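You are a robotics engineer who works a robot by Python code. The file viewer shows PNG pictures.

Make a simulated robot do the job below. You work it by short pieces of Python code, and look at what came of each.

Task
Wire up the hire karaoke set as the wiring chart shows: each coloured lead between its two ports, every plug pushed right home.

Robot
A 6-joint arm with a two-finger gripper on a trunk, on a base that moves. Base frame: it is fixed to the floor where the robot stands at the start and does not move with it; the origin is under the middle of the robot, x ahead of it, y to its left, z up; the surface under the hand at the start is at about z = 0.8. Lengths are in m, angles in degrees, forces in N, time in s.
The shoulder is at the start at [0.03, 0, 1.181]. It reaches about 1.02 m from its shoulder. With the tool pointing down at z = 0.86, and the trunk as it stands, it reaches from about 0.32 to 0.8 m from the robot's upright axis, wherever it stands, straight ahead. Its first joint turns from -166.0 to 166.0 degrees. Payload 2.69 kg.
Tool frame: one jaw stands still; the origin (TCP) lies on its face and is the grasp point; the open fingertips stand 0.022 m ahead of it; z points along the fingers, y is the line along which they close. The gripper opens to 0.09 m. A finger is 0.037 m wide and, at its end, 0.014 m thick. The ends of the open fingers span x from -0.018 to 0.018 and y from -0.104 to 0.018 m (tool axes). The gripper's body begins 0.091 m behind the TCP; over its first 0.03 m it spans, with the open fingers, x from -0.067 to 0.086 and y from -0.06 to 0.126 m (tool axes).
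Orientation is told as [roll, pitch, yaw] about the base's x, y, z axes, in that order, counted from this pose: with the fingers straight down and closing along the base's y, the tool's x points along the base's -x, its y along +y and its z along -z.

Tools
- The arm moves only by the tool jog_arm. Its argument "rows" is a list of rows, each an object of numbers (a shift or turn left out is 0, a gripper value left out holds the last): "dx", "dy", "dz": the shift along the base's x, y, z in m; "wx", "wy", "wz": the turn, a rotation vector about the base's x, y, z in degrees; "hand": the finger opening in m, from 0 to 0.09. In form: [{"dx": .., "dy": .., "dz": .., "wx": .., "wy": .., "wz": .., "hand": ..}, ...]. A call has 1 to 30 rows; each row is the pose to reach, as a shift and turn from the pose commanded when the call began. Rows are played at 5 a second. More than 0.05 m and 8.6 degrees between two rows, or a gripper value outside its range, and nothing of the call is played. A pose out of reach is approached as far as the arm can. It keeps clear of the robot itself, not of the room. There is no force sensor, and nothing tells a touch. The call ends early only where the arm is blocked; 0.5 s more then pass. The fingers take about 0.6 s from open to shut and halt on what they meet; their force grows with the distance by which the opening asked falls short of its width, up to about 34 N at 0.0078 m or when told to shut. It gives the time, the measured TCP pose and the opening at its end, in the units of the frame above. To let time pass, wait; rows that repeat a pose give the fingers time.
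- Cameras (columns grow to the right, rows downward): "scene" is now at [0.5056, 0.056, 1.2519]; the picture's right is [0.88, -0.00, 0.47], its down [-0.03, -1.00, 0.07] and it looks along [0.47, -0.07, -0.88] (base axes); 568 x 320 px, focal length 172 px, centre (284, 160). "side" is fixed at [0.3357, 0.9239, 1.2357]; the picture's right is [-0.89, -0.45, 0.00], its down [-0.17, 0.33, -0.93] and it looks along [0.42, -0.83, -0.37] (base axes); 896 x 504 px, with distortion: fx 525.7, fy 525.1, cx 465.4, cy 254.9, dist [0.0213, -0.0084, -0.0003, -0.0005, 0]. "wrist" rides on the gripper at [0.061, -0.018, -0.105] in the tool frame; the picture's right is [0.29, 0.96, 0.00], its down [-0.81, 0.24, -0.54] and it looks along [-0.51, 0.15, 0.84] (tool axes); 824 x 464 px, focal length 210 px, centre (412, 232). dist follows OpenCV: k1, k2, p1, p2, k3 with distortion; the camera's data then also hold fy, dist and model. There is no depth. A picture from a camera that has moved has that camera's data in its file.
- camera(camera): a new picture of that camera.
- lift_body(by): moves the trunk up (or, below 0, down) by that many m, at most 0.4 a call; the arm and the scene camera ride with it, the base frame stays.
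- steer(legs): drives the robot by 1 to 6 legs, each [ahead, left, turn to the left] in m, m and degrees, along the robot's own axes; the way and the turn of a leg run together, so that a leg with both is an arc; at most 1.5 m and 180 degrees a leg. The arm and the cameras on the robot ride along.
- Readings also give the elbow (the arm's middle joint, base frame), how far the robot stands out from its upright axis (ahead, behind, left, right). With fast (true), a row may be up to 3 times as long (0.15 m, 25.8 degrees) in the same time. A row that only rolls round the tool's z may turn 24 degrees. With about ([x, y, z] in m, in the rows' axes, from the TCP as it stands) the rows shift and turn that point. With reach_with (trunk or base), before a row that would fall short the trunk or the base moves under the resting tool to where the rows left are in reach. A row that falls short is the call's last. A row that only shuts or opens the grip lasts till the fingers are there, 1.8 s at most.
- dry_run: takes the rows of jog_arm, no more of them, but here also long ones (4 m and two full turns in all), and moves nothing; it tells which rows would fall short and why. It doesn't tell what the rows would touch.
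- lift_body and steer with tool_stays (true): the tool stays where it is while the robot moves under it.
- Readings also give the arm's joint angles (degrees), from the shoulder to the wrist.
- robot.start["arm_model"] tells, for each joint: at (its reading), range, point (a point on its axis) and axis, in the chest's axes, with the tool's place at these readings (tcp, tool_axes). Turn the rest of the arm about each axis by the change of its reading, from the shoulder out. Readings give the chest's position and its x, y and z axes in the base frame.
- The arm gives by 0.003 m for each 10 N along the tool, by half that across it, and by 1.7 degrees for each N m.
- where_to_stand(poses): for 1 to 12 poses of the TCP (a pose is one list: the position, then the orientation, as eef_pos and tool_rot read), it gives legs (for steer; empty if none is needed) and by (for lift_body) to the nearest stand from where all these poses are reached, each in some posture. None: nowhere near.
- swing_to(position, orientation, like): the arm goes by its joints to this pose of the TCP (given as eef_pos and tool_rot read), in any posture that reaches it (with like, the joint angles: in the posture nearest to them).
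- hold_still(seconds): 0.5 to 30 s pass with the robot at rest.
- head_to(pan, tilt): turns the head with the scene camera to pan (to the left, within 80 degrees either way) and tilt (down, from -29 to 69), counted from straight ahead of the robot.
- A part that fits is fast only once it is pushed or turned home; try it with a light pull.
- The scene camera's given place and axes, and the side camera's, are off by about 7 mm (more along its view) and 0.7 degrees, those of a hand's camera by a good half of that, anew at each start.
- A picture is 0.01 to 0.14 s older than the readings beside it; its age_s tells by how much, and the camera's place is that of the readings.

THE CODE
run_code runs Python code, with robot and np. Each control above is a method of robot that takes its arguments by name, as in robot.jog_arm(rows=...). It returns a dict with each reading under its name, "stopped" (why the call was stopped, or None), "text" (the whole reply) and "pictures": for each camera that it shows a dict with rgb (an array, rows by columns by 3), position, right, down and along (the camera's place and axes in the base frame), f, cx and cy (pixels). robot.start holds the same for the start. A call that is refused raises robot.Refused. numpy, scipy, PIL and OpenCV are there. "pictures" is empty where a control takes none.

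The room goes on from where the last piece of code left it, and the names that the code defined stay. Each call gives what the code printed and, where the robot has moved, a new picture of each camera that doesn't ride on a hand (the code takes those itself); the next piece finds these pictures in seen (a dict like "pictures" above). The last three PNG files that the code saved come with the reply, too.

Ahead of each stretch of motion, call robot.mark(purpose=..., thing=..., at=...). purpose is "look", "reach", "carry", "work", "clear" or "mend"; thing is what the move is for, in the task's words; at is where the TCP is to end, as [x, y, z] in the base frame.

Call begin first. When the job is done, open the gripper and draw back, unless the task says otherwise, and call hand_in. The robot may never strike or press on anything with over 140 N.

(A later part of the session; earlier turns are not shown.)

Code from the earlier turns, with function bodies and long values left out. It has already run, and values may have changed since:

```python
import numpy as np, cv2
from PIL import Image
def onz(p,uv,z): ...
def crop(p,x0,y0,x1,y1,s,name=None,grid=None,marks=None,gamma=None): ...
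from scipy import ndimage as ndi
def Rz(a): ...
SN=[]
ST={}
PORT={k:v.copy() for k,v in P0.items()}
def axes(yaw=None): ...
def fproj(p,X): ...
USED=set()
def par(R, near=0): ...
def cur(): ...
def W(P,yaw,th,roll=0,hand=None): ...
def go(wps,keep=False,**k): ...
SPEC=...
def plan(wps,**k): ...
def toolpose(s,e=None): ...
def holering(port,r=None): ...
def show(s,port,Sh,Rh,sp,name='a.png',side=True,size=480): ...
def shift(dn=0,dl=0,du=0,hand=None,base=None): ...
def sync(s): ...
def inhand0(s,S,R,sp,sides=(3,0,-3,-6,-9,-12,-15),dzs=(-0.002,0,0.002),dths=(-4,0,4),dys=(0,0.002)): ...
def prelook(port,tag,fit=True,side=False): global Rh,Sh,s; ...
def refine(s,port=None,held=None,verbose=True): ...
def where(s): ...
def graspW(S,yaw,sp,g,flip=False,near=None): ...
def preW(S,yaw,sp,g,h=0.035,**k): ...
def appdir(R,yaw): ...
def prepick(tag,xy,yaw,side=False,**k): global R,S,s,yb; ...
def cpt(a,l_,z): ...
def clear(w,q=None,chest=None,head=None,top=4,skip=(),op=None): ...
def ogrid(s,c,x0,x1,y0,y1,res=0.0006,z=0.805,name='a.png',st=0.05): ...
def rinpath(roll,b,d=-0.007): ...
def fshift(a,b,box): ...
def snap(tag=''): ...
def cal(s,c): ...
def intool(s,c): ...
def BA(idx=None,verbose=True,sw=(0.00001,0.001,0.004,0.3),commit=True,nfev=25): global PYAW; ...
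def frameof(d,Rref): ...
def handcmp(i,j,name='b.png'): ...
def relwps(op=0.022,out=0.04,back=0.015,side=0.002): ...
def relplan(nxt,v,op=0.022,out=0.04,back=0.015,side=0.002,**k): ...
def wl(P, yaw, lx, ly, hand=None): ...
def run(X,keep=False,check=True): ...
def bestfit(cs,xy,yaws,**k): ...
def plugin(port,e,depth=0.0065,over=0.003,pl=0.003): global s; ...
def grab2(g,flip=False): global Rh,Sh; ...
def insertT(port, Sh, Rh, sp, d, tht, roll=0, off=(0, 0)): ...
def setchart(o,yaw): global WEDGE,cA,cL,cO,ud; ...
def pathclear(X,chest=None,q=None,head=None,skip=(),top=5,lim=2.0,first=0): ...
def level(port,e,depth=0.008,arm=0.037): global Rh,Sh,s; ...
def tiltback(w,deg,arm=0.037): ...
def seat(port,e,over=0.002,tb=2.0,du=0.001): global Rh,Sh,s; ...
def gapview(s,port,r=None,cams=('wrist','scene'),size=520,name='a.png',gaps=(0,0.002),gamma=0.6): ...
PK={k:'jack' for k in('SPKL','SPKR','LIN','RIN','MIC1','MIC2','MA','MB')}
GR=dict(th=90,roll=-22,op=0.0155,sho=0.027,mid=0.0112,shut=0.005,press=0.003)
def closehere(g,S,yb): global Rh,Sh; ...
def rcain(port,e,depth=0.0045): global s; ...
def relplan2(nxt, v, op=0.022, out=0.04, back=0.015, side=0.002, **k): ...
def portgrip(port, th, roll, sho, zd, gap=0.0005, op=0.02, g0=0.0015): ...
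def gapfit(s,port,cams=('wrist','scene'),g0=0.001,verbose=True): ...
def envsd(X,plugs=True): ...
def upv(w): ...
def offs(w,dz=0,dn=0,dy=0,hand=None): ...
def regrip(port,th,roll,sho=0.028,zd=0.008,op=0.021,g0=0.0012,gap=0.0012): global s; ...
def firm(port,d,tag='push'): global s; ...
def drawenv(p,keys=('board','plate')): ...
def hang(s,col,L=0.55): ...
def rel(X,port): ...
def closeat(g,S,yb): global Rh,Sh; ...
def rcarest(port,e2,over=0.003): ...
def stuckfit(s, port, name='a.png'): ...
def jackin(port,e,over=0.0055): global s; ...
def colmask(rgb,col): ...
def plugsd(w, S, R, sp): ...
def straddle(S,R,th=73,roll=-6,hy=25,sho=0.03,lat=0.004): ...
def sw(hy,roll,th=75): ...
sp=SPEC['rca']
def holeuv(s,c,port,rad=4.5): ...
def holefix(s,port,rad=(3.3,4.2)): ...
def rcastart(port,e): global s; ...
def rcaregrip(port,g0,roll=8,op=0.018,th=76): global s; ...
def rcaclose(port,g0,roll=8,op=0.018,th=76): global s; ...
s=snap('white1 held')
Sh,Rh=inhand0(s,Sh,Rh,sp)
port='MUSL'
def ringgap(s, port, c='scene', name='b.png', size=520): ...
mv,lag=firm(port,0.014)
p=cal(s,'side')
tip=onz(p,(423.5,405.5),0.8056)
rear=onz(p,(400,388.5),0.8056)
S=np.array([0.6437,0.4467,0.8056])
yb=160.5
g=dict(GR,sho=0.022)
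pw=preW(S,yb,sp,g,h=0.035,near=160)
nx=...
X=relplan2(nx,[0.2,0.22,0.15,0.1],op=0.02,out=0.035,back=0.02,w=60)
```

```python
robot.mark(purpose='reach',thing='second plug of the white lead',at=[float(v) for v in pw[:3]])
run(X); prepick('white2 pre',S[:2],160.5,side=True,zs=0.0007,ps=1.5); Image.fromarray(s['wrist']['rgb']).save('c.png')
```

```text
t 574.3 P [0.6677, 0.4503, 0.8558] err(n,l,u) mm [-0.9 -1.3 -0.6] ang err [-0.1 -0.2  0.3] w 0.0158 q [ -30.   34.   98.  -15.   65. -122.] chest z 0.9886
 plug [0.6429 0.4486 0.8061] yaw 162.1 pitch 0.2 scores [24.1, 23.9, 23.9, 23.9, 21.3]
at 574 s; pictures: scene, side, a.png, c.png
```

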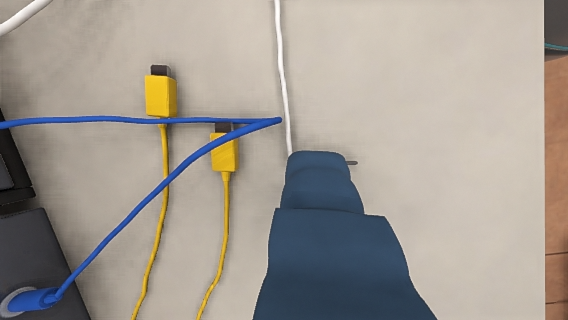

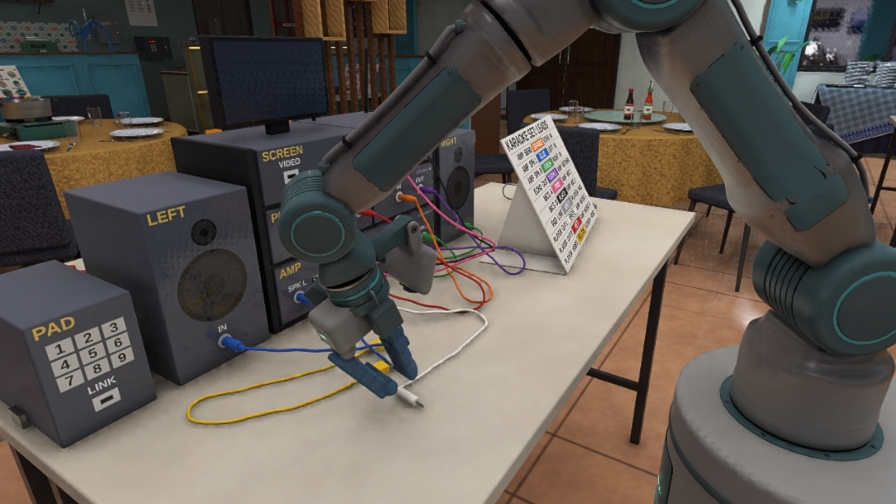

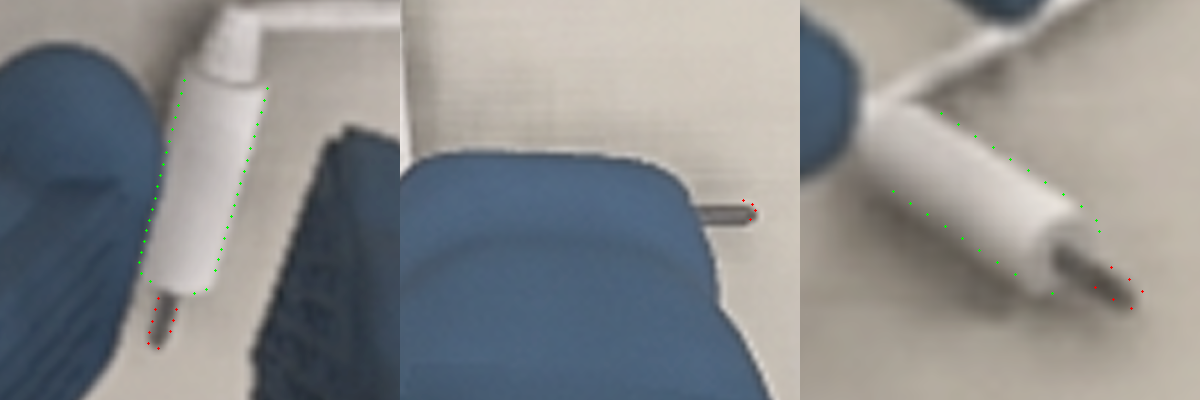

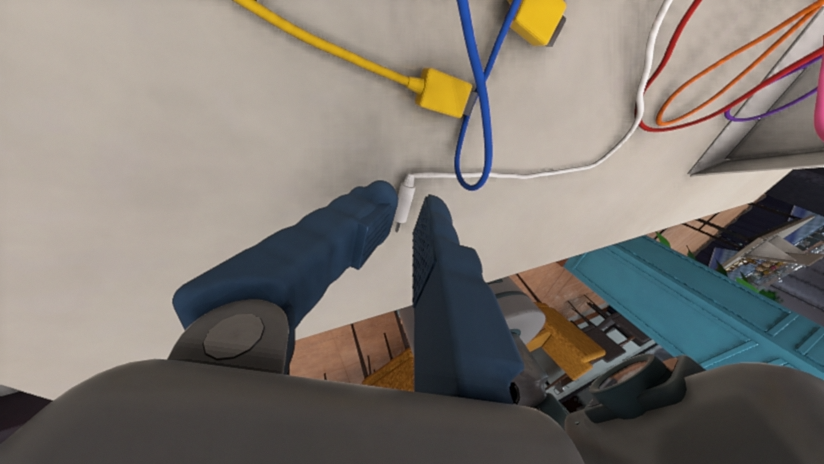

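```python
sY=s
def grabslide(g,sho0,sho1):
    global Sh,Rh,s
    sync(s); A,G,R_=graspW(S,yb,sp,dict(g,sho=sho0),near=ST['yaw']); A0=A.copy(); A0[:3]+=appdir(R_,yb)*0.016
    A2,G2,_=graspW(S,yb,sp,dict(g,sho=sho1),near=ST['yaw'])
    X=plan([A0,A],v=[0.07,0.04],w=25,ta=0.3); X[:,6]=g['op']
    rows=[(A*0.4+A2*0.6)*0.7+G2*0.3]
    for h in (g['mid'],g['mid'],g['shut'],g['shut'],0.0015,0.0015):
        q=G2.copy(); q[6]=h; rows.append(q)
    r=run(np.vstack([X,rows]),keep=True); Sh=R_.T@(S-np.array(r['eef_pos'])); Sh[1]=-sp['r']; Rh=R_.T@Rz(yb)
grabslide(GR,0.020,0.026)
s=snap('white2 held'); refine(s,verbose=False); where(s); Sh,Rh=inhand0(s,Sh,Rh,sp); show(s,None,Sh,Rh,sp,side=False)
```

```text
t 581.6 P [0.6661, 0.4387, 0.8209] err(n,l,u) mm [-0.9 -0.   3.5] ang err [-0.1  0.1 -0.4] w 0.0082 q [ -29.   37.  101.  -18.   60. -122.] chest z 0.9884
 tool [0.6669 0.4392 0.821 ] cmd [0.667  0.4386 0.8174] par [162.   90.  -22.4] w 0.0082
 scores [22.5, 22.5, 22.5]
 fit n [(36, 17), (0, 12)] med res 0.18 sig [0.13 0.16 0.24] [0.  1.1 0.8]
 in hand S [-23.1  -5.2  12.5] theta 90.5 side -1.7 tip [-36.5  -5.6  12.4]
at 582 s; pictures: scene, side, a.png
```

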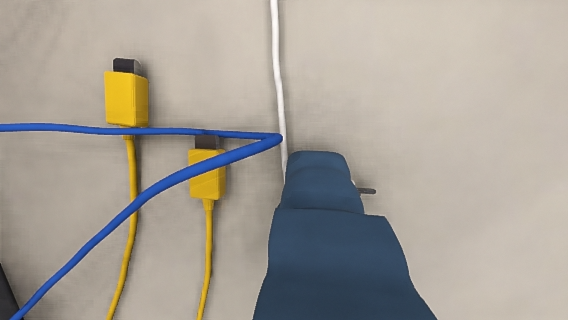

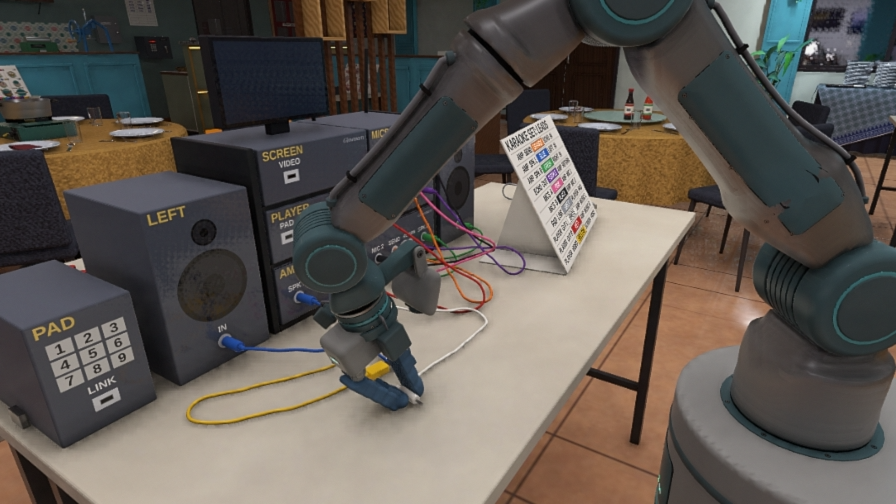

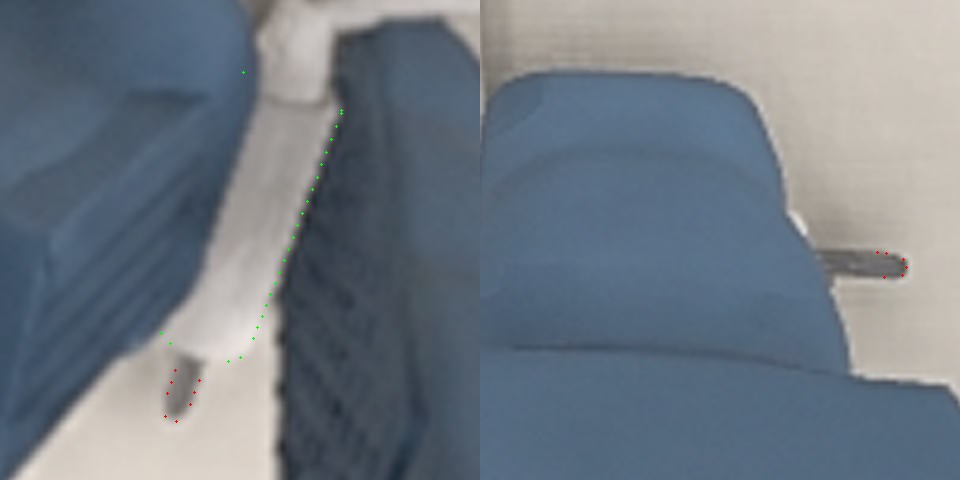

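```python
port='OUTL'
for roll in (0,4,8):
  for tt in (78,):
    w=insertT(port,Sh,Rh,sp,0.008,tt,roll); G=portgrip(port,76,roll,0.026,0.005,gap=0.002,op=0.018,g0=0.0075); G2=portgrip(port,76,roll,0.026,0.005,gap=0.0,op=0.01,g0=0.0)
    print(roll,clear(w,top=3,op=0.008),clear(G,top=3),clear(G2,top=3))
roll=4
wi=insertT(port,Sh,Rh,sp,-0.005,78,roll); wp=insertT(port,Sh,Rh,sp,-0.05,78,roll); wp[2]+=0.004
sync(s); c=cur()[0]
w1=c.copy(); w1[:3]+=[-0.016,0.002,0.028]; w1[3]-=4
w2=wl([0.635,0.38,0.915],105,4,10); w3=wl([0.69,0.30,0.975],40,-4,4); w4=W([0.77,0.262,0.975],5,80,3)
X=plan([w1,w2,w3,w4,wp,wi],v=[0.1,0.18,0.18,0.18,0.15,0.07],w=55); print(pathclear(X,first=1))
```

```text
0 [(4.7, 'teal', 'stack'), (9.0, 'fix', 'stack'), (11.3, 'mov', 'stack')] [(12.5, 'mov', 'OUTR'), (12.6, 'fix', 'stack'), (13.2, 'teal', 'stack')] [(5.1, 'fix', 'stack'), (5.7, 'teal', 'stack'), (8.7, 'mov', 'stack')]
4 [(4.7, 'teal', 'stack'), (9.0, 'fix', 'stack'), (11.3, 'mov', 'stack')] [(12.6, 'fix', 'stack'), (12.9, 'mov', 'OUTR'), (13.2, 'teal', 'stack')] [(5.1, 'fix', 'stack'), (5.7, 'teal', 'stack'), (8.7, 'mov', 'stack')]
8 [(4.7, 'teal', 'stack'), (9.0, 'fix', 'stack'), (11.3, 'mov', 'stack')] [(12.6, 'fix', 'stack'), (13.1, 'mov', 'OUTR'), (13.2, 'teal', 'stack')] [(5.1, 'fix', 'stack'), (5.7, 'teal', 'stack'), (8.7, 'mov', 'stack')]
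rows 24 ok True qmin [ -29.   14.   77.  -18.   51. -122.] qmax [ -2.  37. 111.  -3.  63.   8.] step [3. 4. 5. 2. 2. 9.] end [-2. 35. 77. -6. 56.  8.] err 0.0
 clear [(10.2, 'mov', 'table', 1), (14.9, 'fix', 'table', 1), (17.7, 'teal', 'stack', 23), (19.6, 'mov', 'OUTR', 23), (22.0, 'fix', 'stack', 23)]
True
at 582 s; pictures: none, as the robot has not moved
```

```python
robot.mark(purpose='carry',thing='second plug of the white lead to PLAYER OUT L',at=[float(v) for v in wi[:3]])
run(X); e=prelook(port,'OUTL pre'); holefix(s,port)
```

```text
t 587.6 P [0.8798, 0.254, 0.9563] err(n,l,u) mm [-0.4  0.9 -3.9] ang err [0.1 0.3 0.7] w 0.0082 q [-2. 35. 78. -7. 56.  8.] chest z 0.9889
 rings wPPAD:42/0.32 wOUTL:26/0.08 sPVID:42/0.44 sOUTL:27/0.15 e [ 1.5 -0.9 -0.9] [ 0.    0.01 -0.01] dport [ 0.33 -0.07 -0.36]
 tip rel. port (in,left,up) mm [-4.   -0.48 -3.81] axis yaw,pitch,roll [  1.1  12.1 -25.2]
 fit n [(16, 12), (0, 8)] med res 0.11 sig [0.15 0.14 0.23] [0.  0.8 0.8]
 in hand S [-22.9  -5.   12.3] theta 87.3 side -1.9 tip [-36.2  -5.4  12.9]
 tip rel. port (in,left,up) mm [-4.12 -0.42 -4.4 ] axis yaw,pitch,roll [  0.6   9.  -25.4]
 hole rel [-0.5  0.2  0.3] [array([-0.,  0.]), array([-0., -0.])]
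at 588 s; pictures: scene, side, a.png
```

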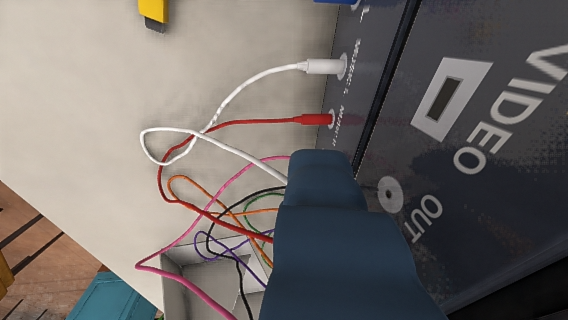

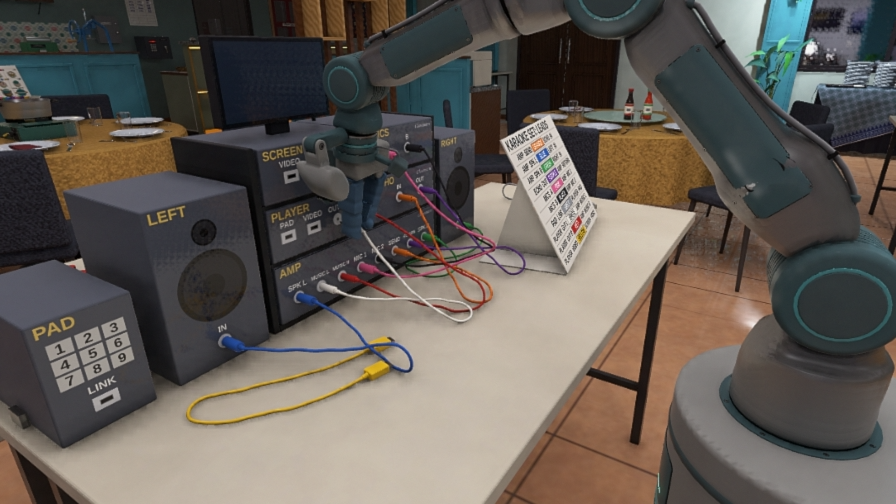

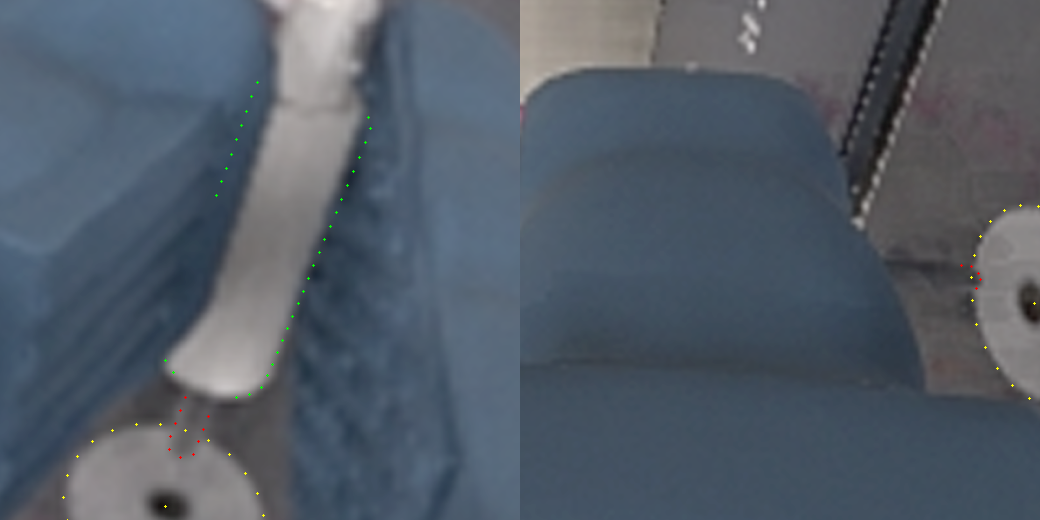

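```python
e3=rcastart(port,e+np.array([0.0002,-0.0001,-0.0001])); print(e3)
```

```text
t 589.1 P [0.8873, 0.2525, 0.9603] err(n,l,u) mm [-0.8 -1.3 -0.6] ang err [-0.2  0.1  0. ] w 0.0082 q [-2. 36. 75. -7. 58.  8.] chest z 0.9883
 tip rel. port (in,left,up) mm [ 2.77  0.22 -0.25] axis yaw,pitch,roll [  0.5   8.8 -25.4]
 in hand S [-22.4  -4.9  12.1] theta 87.6 side -0.0 tip [-35.8  -4.9  12.6]
 slip mm 0.4
t 590.4 P [0.8923, 0.253, 0.965] err(n,l,u) mm [-1.1 -0.5 -1.8] ang err [ 0.1  0.6 -0.2] w 0.0077 q [-2. 37. 73. -7. 60.  8.] chest z 0.9883
 fit n [(18, 0), (0, 0)] med res 0.06 sig [1.08 0.56 0.78] [0.  1.7 1.1]
 in hand S [-22.1  -5.2  15.6] theta 81.4 side -0.4 tip [-35.4  -5.3  17.6]
 tip rel. port (in,left,up) mm [ 6.9   1.18 -0.88] axis yaw,pitch,roll [  1.6   2.5 -25.8]
[ 0.0069  0.0012 -0.0009]
at 590 s; pictures: scene, side, c.png, a.png
```

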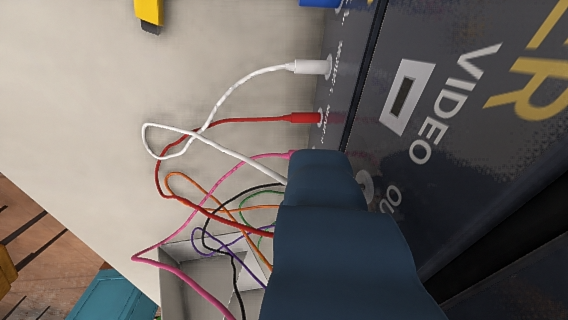

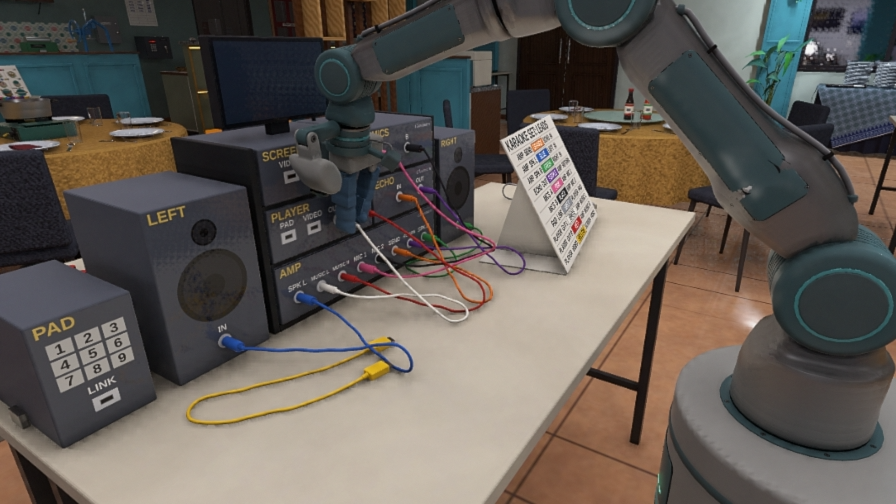

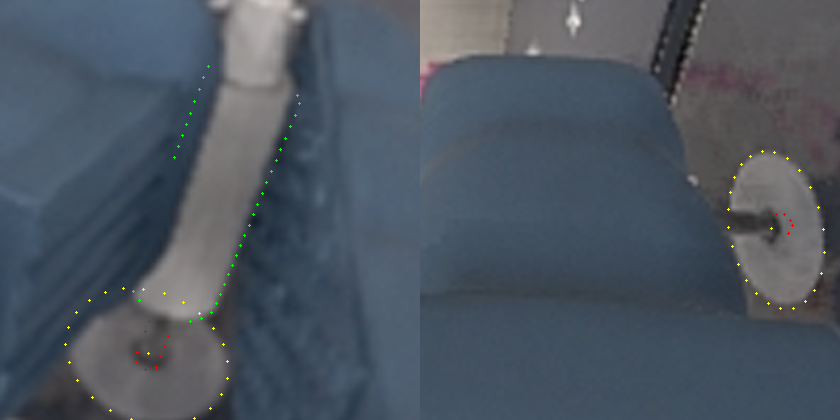

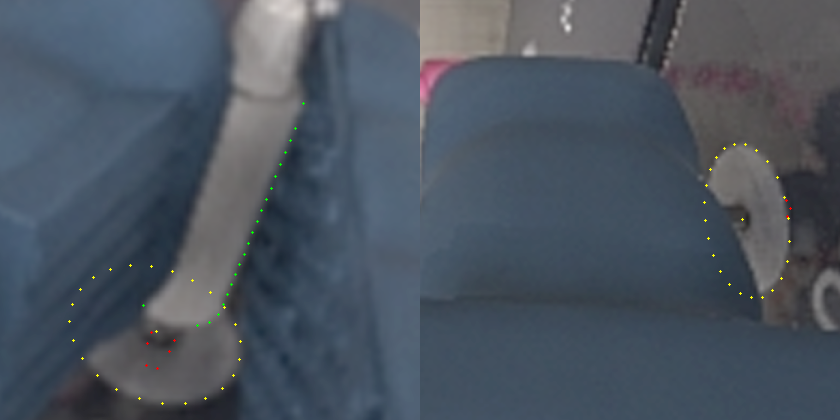

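```python
crop(cal(s,'wrist'),330,100,500,280,5,'a.png',gamma=0.8)
pw_=cal(s,'wrist'); ps_=cal(s,'scene'); pd_=cal(s,'side'); crop(pd_,330,200,400,260,12,'b.png')
```

```text
at 590 s; pictures: a.png, b.png
```

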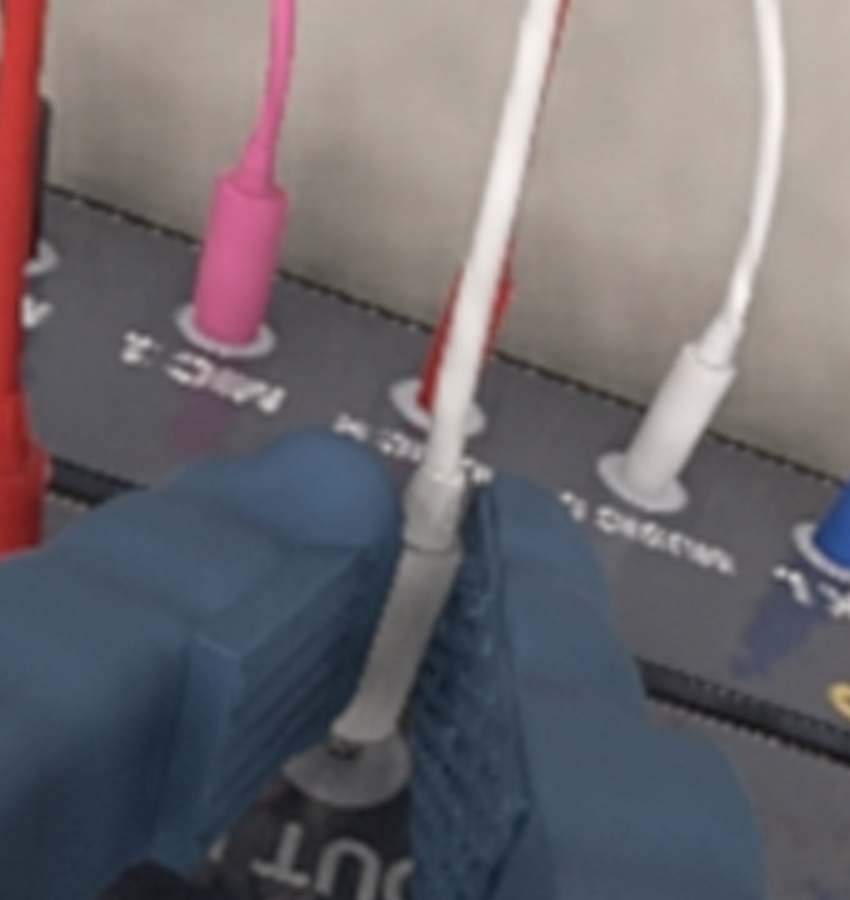

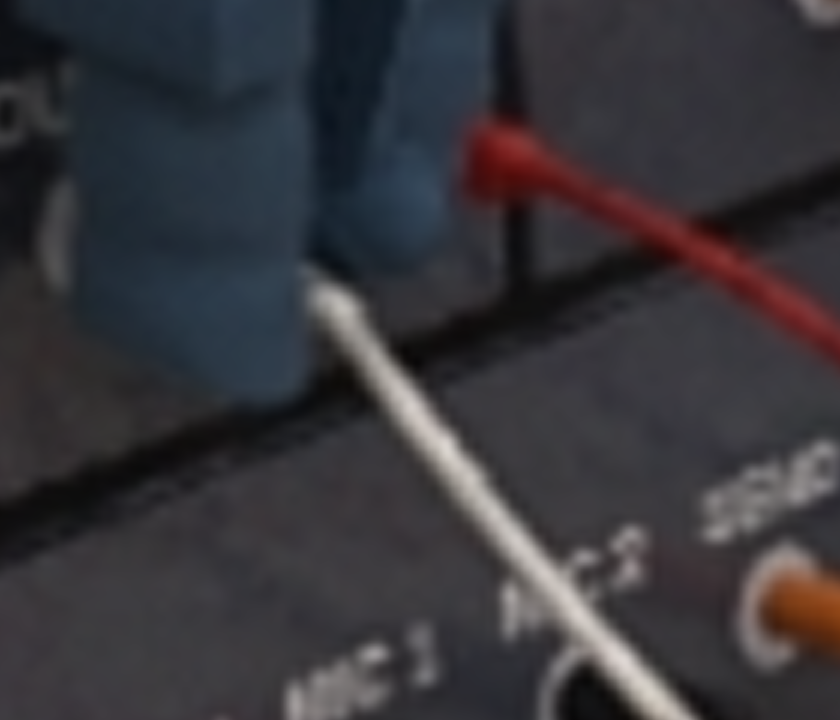

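```python
b=rcaregrip(port,0.0072,4)
```

```text
rows 4 ok True qmin [-2. 36. 72. -7. 54.  8.] qmax [-2. 38. 77. -7. 60. 10.] step [0. 1. 2. 0. 3. 1.] end [-2. 36. 77. -7. 54. 10.] err 0.0
 clear [(4.3, 'teal', 'stack', 0), (10.4, 'fix', 'stack', 0), (12.1, 'mov', 'stack', 0), (12.3, 'mov', 'OUTR', 1), (20.1, 'body', 'stack', 0)]
t 591.5 P [0.8897, 0.2534, 0.9608] err(n,l,u) mm [ 0.4 -1.7  1. ] ang err [-0.2  0.1 -0.4] w 0.0176 q [-2. 35. 77. -6. 54. 10.] chest z 0.9883
[(16.5, np.float64(9.0), 4, -2), (16.3, np.float64(8.0), 2, 2), (16.3, np.float64(8.0), 4, -2), (16.2, np.float64(9.0), 2, -2), (16.1, np.float64(8.0), 2, 0), (16.0, np.float64(8.0), 2, -2)]
at 591 s; pictures: scene, side, b.png
```

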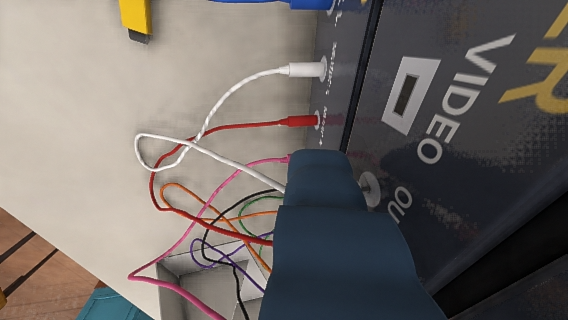

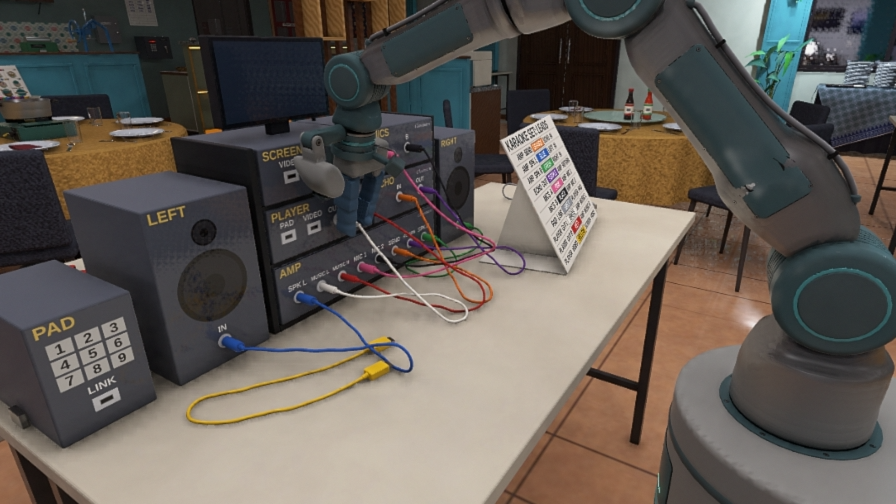

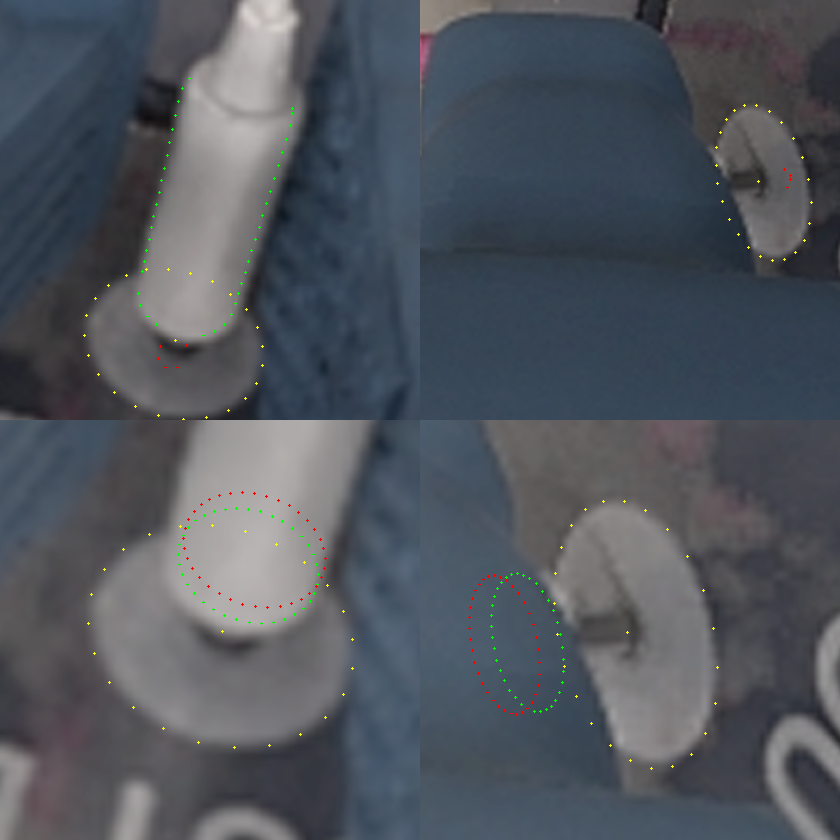

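```python
rcaclose(port,0.0073,4); mv,lag=firm(port,0.0146)
```

```text
t 592.1 P [0.8898, 0.2541, 0.9621] err(n,l,u) mm [0.5 1.3 1.6] ang err [-0.   0.1 -0. ] w 0.0102 q [-2. 35. 77. -7. 54. 10.] chest z 0.9887
 w 0.0102
t 593.1 P [0.8976, 0.2532, 0.9617] err(n,l,u) mm [-6.2  1.1  1.2] ang err [0.1 0.7 0.1] w 0.0102 q [-2. 37. 74. -7. 56. 10.] chest z 0.9901
 gap OUTL {'wrist': 1.19, 'scene': 0.5}
 moved mm 5.64 lag 7.9
at 593 s; pictures: scene, side, a.png
```

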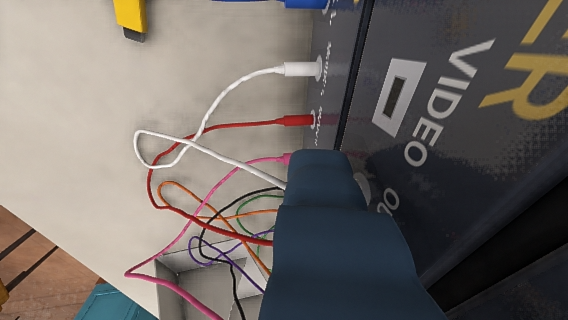

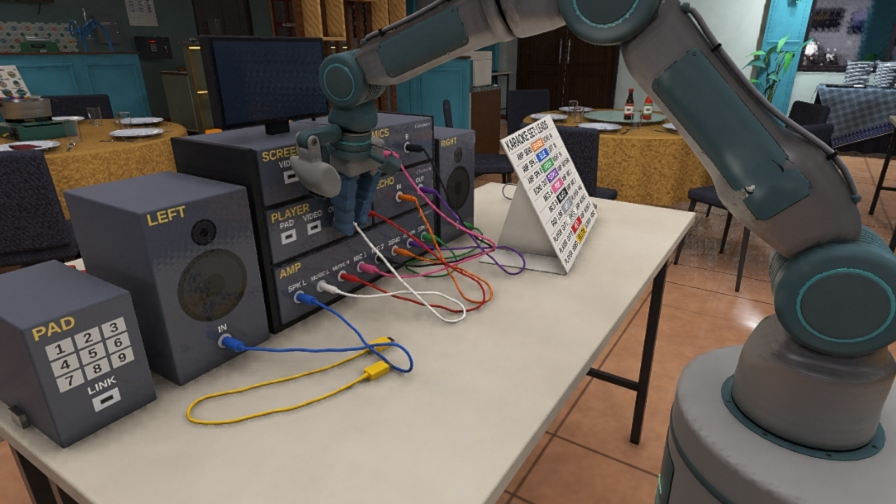

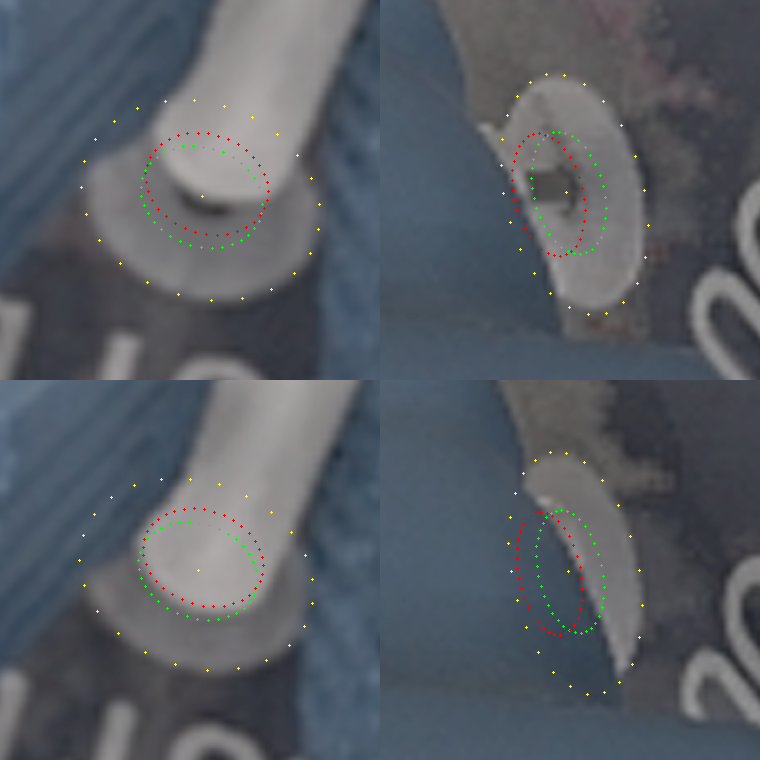

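```python
n,l,u=axes()
for i in range(len(SN)-22,len(SN)):
    sn=SN[i]; t=sn.get('tag',''); pt=t.split()[0]
    if pt in PORT and any(k in t for k in('regrip','push','pull')):
        P_,R_=toolpose(sn); d=P_-PORT[pt]; print(t,(np.array([d@n,d@l,d@u])*1000).round(1),par(R_).round(1),'port in tool',((R_.T@(PORT[pt]-P_))*1000).round(1),sn['r']['width'])
print('cmd',((ST['cmd'][0]-toolpose(s)[0])@np.c_[n,l,u]*1000).round(1))
i0=[i for i,sn in enumerate(SN) if sn.get('tag')=='MUSL push'][-1]
ims=[]
for sn,pt in ((SN[i0],'MUSL'),(s,'OUTL')):
    row=[]
    for c in('wrist','scene'):
        p=cal(sn,c); uv=fproj(p,PORT[pt][None])[0]; h=22 if c=='wrist' else 30; row.append(cv2.resize(crop(p,uv[0]-h,uv[1]-h,uv[0]+h,uv[1]+h,10,gamma=0.8),(500,500)))
    ims.append(np.hstack(row))
im=np.vstack(ims).astype(float); im=np.clip((im-50)*2.0,0,255).astype(np.uint8); Image.fromarray(im).save('a.png')
```

```text
OUTR regrip [-34.9   5.9   4. ] [-5.2 76.6  8.1] port in tool [-32.8  -5.4  12.8] 0.0102
OUTR push [-27.9   6.3   5.2] [-5.3 76.7  8. ] port in tool [-25.7  -5.5  12.3] 0.0102
OUTR pull [-27.9   6.    4.9] [-5.1 76.1  8. ] port in tool [-25.7  -5.5  12.2] 0.0102
MUSL regrip [-33.7   6.5   4.6] [-5.5 75.5  3.9] port in tool [-31.4  -6.2  13.3] 0.0103
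MUSL push [-27.1   6.2   4.8] [-5.6 76.3  4.1] port in tool [-25.1  -5.7  11.5] 0.01
MUSL pull [-27.2   5.8   4.5] [-5.4 75.8  4. ] port in tool [-25.2  -5.5  11.4] 0.0102
OUTL regrip [-33.5   6.4   5. ] [-5.5 76.   4. ] port in tool [-31.2  -6.   13.3] 0.0102
OUTL push [-27.8   6.5   5.4] [-5.3 76.6  4.2] port in tool [-25.7  -6.1  12.2] 0.0102
cmd [ 7.9 -0.9 -1. ]
at 593 s; pictures: a.png
```

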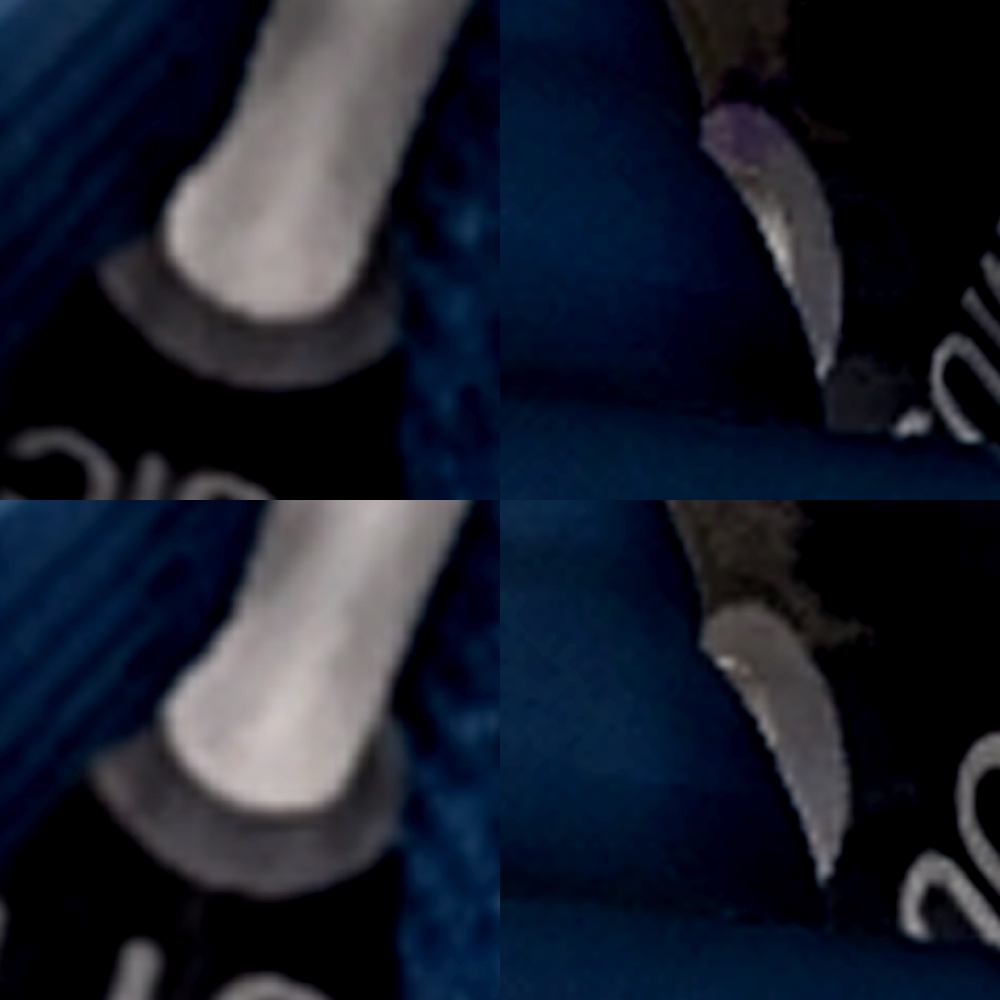

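```python
ST['cmd']=(ST['cmd'][0]+l*0.0008+u*0.0008-0*n,ST['cmd'][1]); c0=ST['cmd']; ST['cmd']=(c0[0]-l*0.0008-u*0.0008,c0[1])
P_a=toolpose(s)[0]; ga=gapview(s,port,name=None,size=380)
go([shift(0.002,0.0008,0.0007)],v=0.03,ta=0.2,keep=True); s=snap(port+' push2'); refine(s,verbose=False); gapfit(s,port,g0=0.0005)
mv=(toolpose(s)[0]-P_a)@n; lag=(ST['cmd'][0]-toolpose(s)[0])@n; print(' moved mm %.2f lag %.1f'%(mv*1000,lag*1000),((ST['cmd'][0]-toolpose(s)[0])@np.c_[n,l,u]*1000).round(1))
Image.fromarray(np.vstack([ga,gapview(s,port,name=None,size=380)])).save('a.png')
```

```text
t 593.6 P [0.8977, 0.2532, 0.9618] err(n,l,u) mm [-8.1  0.3  0.6] ang err [-0.   0.9  0.1] w 0.0102 q [-2. 37. 74. -7. 57. 10.] chest z 0.9894
 gap OUTL {'wrist': -0.04, 'scene': 0.5}
 moved mm 1.25 lag 8.7 [ 8.7 -0.1 -0.4]
at 594 s; pictures: scene, side, a.png
```

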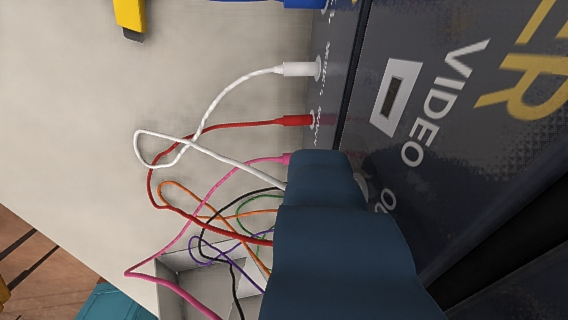

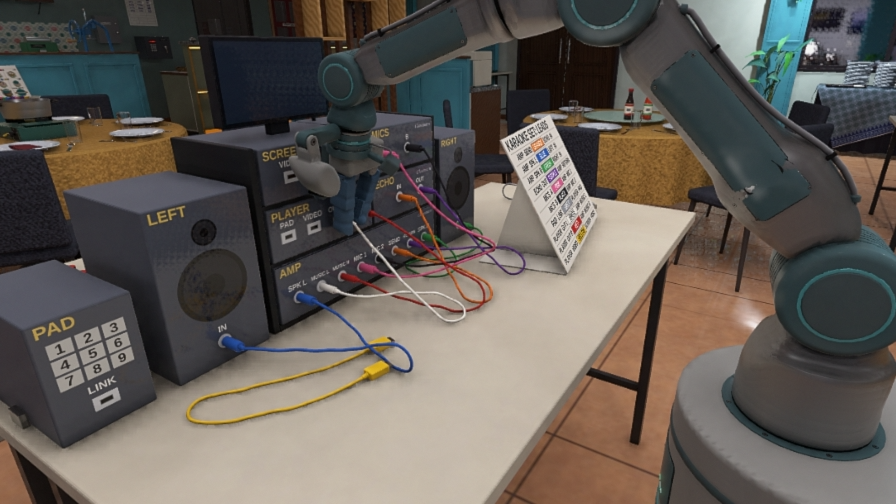

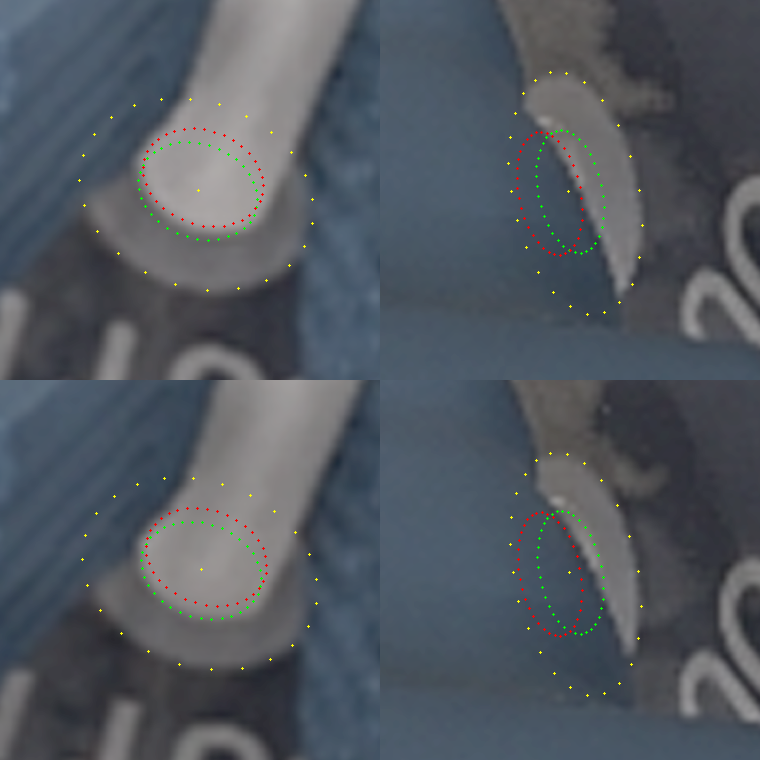

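```python
def band(sn,pt,c='wrist',plot=None):
    # brightness profile from the port's centre upward over the ring: edges of plug and ring, in mm on the panel
    n,l,u=axes(); p=cal(sn,c); t=np.arange(0.0,0.016,0.00005); out=[]
    for a in (-30,-15,0,15):
        d=u*np.cos(np.radians(a))+l*np.sin(np.radians(a)); uv=fproj(p,PORT[pt]+t[:,None]*d); v=ndi.map_coordinates(p['rgb'].astype(float).mean(2),[uv[:,1],uv[:,0]],order=3); g=np.abs(np.gradient(ndi.gaussian_filter1d(v,4)))
        i1=g[(t>0.002)&(t<0.008)].argmax(); i2=g[(t>0.0092)&(t<0.0135)].argmax(); out.append((t[(t>0.002)&(t<0.008)][i1]*1000,t[(t>0.0092)&(t<0.0135)][i2]*1000))
    out=np.array(out); print(sn.get('tag'),'plug edge',out[:,0].round(2),'ring edge',out[:,1].round(2),'band %.2f'%(out[:,1]-out[:,0]).mean())
for i,sn in enumerate(SN):
    t=sn.get('tag','')
    if t.split()[0] in PORT and PK[t.split()[0]]=='rca' and any(k in t for k in('push','pull','firm')): band(sn,t.split()[0])
```

```text
RET pull plug edge [3.55 3.6  7.95 4.05] ring edge [10.6  10.95 10.85 10.9 ] band 6.04
RET pull plug edge [3.9  3.95 3.8  3.9 ] ring edge [10.65 10.85 10.85 10.95] band 6.94
EOUT pull plug edge [2.05 7.85 4.15 4.3 ] ring edge [13.45 10.95 11.1  11.15] band 7.07
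EOUT push2 plug edge [7.95 4.9  3.5  7.95] ring edge [12.9  10.5  13.45 11.2 ] band 5.94
EOUT firm again plug edge [6.75 6.75 3.35 7.95] ring edge [13.25  9.9  13.45 12.5 ] band 6.08
RET push5 plug edge [6.2  2.25 4.7  4.8 ] ring edge [10.55 10.65 10.75 10.75] band 6.19
RET push8 plug edge [6.4  6.55 5.65 5.75] ring edge [10.45 10.65 10.85 10.8 ] band 4.60
RET pull2 plug edge [6.35 2.05 4.35 5.65] ring edge [10.45 10.75 10.9  10.7 ] band 6.10
SEND push plug edge [4.45 4.3  4.45 4.4 ] ring edge [10.8  10.95 11.15 11.2 ] band 6.62
SEND push2 plug edge [6.25 6.2  6.5  6.3 ] ring edge [10.55 10.85 10.85 11.15] band 4.54
SEND pull plug edge [6.3  6.15 6.5  6.5 ] ring edge [10.7  10.9  10.9  11.15] band 4.55
EIN push plug edge [6.   6.05 6.15 6.  ] ring edge [10.7  11.   10.85 10.95] band 4.83
EIN pull plug edge [5.85 5.95 5.85 6.  ] ring edge [10.7 10.9 10.7 10.8] band 4.86
MUSR push plug edge [4.6  4.55 4.45 4.75] ring edge [10.8  11.   10.85 10.85] band 6.29
MUSR pull plug edge [4.65 4.65 4.8  4.6 ] ring edge [10.8  10.95 11.1  10.85] band 6.25
MUSR push2 plug edge [4.5  4.6  4.8  4.55] ring edge [10.9  10.9  10.95 10.75] band 6.26
OUTR push plug edge [5.55 5.65 5.65 6.  ] ring edge [10.8  10.9  10.95 10.85] band 5.16
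OUTR pull plug edge [5.6 5.5 5.7 5.9] ring edge [10.8 11.  11.  11.1] band 5.30
MUSL push plug edge [5.15 5.1  5.   5.25] ring edge [10.85 10.6  10.8  10.5 ] band 5.56
MUSL pull plug edge [5.15 5.   4.95 5.  ] ring edge [10.9  10.7  10.7  10.35] band 5.64
OUTL push plug edge [4.4  4.35 4.45 4.5 ] ring edge [10.95 10.95 11.1  11.3 ] band 6.65
OUTL push2 plug edge [5.3  5.35 5.4  5.35] ring edge [10.7  10.75 10.7  10.65] band 5.35
at 594 s; pictures: none, as the robot has not moved
```

```python
firm(port,-lag-0.002,'pull'); USED.add('OUTL')
rows_=[]
for tag in ('OUTR pre','OUTR pull','OUTL pre','OUTL pull'):
    sn=[x for x in SN if x.get('tag')==tag][-1]; row=[]
    for pt in ('MIC1','MUSR','MUSL'):
        p=cal(sn,'scene'); uv=fproj(p,(PORT[pt]-n*0.015)[None])[0]; im=np.ascontiguousarray(crop(p,uv[0]-32,uv[1]-16,uv[0]+32,uv[1]+16,8,gamma=0.7)); x0=int(round(uv[0]-32)); y0=int(round(uv[1]-16))
        an=np.linspace(0,2*np.pi,24,endpoint=False); r_=SPEC[PK[pt]]['r']
        for X_,col in ((holering(pt),(255,255,0)),(PORT[pt]+r_*(np.cos(an)[:,None]*l+np.sin(an)[:,None]*u),(0,255,0)),(PORT[pt]-n*0.031+r_*(np.cos(an)[:,None]*l+np.sin(an)[:,None]*u),(0,255,0))):
            for q in fproj(p,X_): cv2.circle(im,(int(round((q[0]-x0+0.5)*8-0.5)),int(round((q[1]-y0+0.5)*8-0.5))),1,col,-1)
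        row.append(cv2.resize(im,(512,256)))
    rows_.append(np.hstack(row))
Image.fromarray(np.vstack(rows_)).save('b.png')
```

```text
t 594.5 P [0.8975, 0.2531, 0.9614] err(n,l,u) mm [2.4 0.2 0.2] ang err [ 0.1 -0.   0.2] w 0.0102 q [-2. 36. 76. -7. 55. 10.] chest z 0.9891
 gap OUTL {'wrist': 0.43, 'scene': 0.5}
 moved mm -0.14 lag -1.9
at 594 s; pictures: scene, side, a.png, b.png
```

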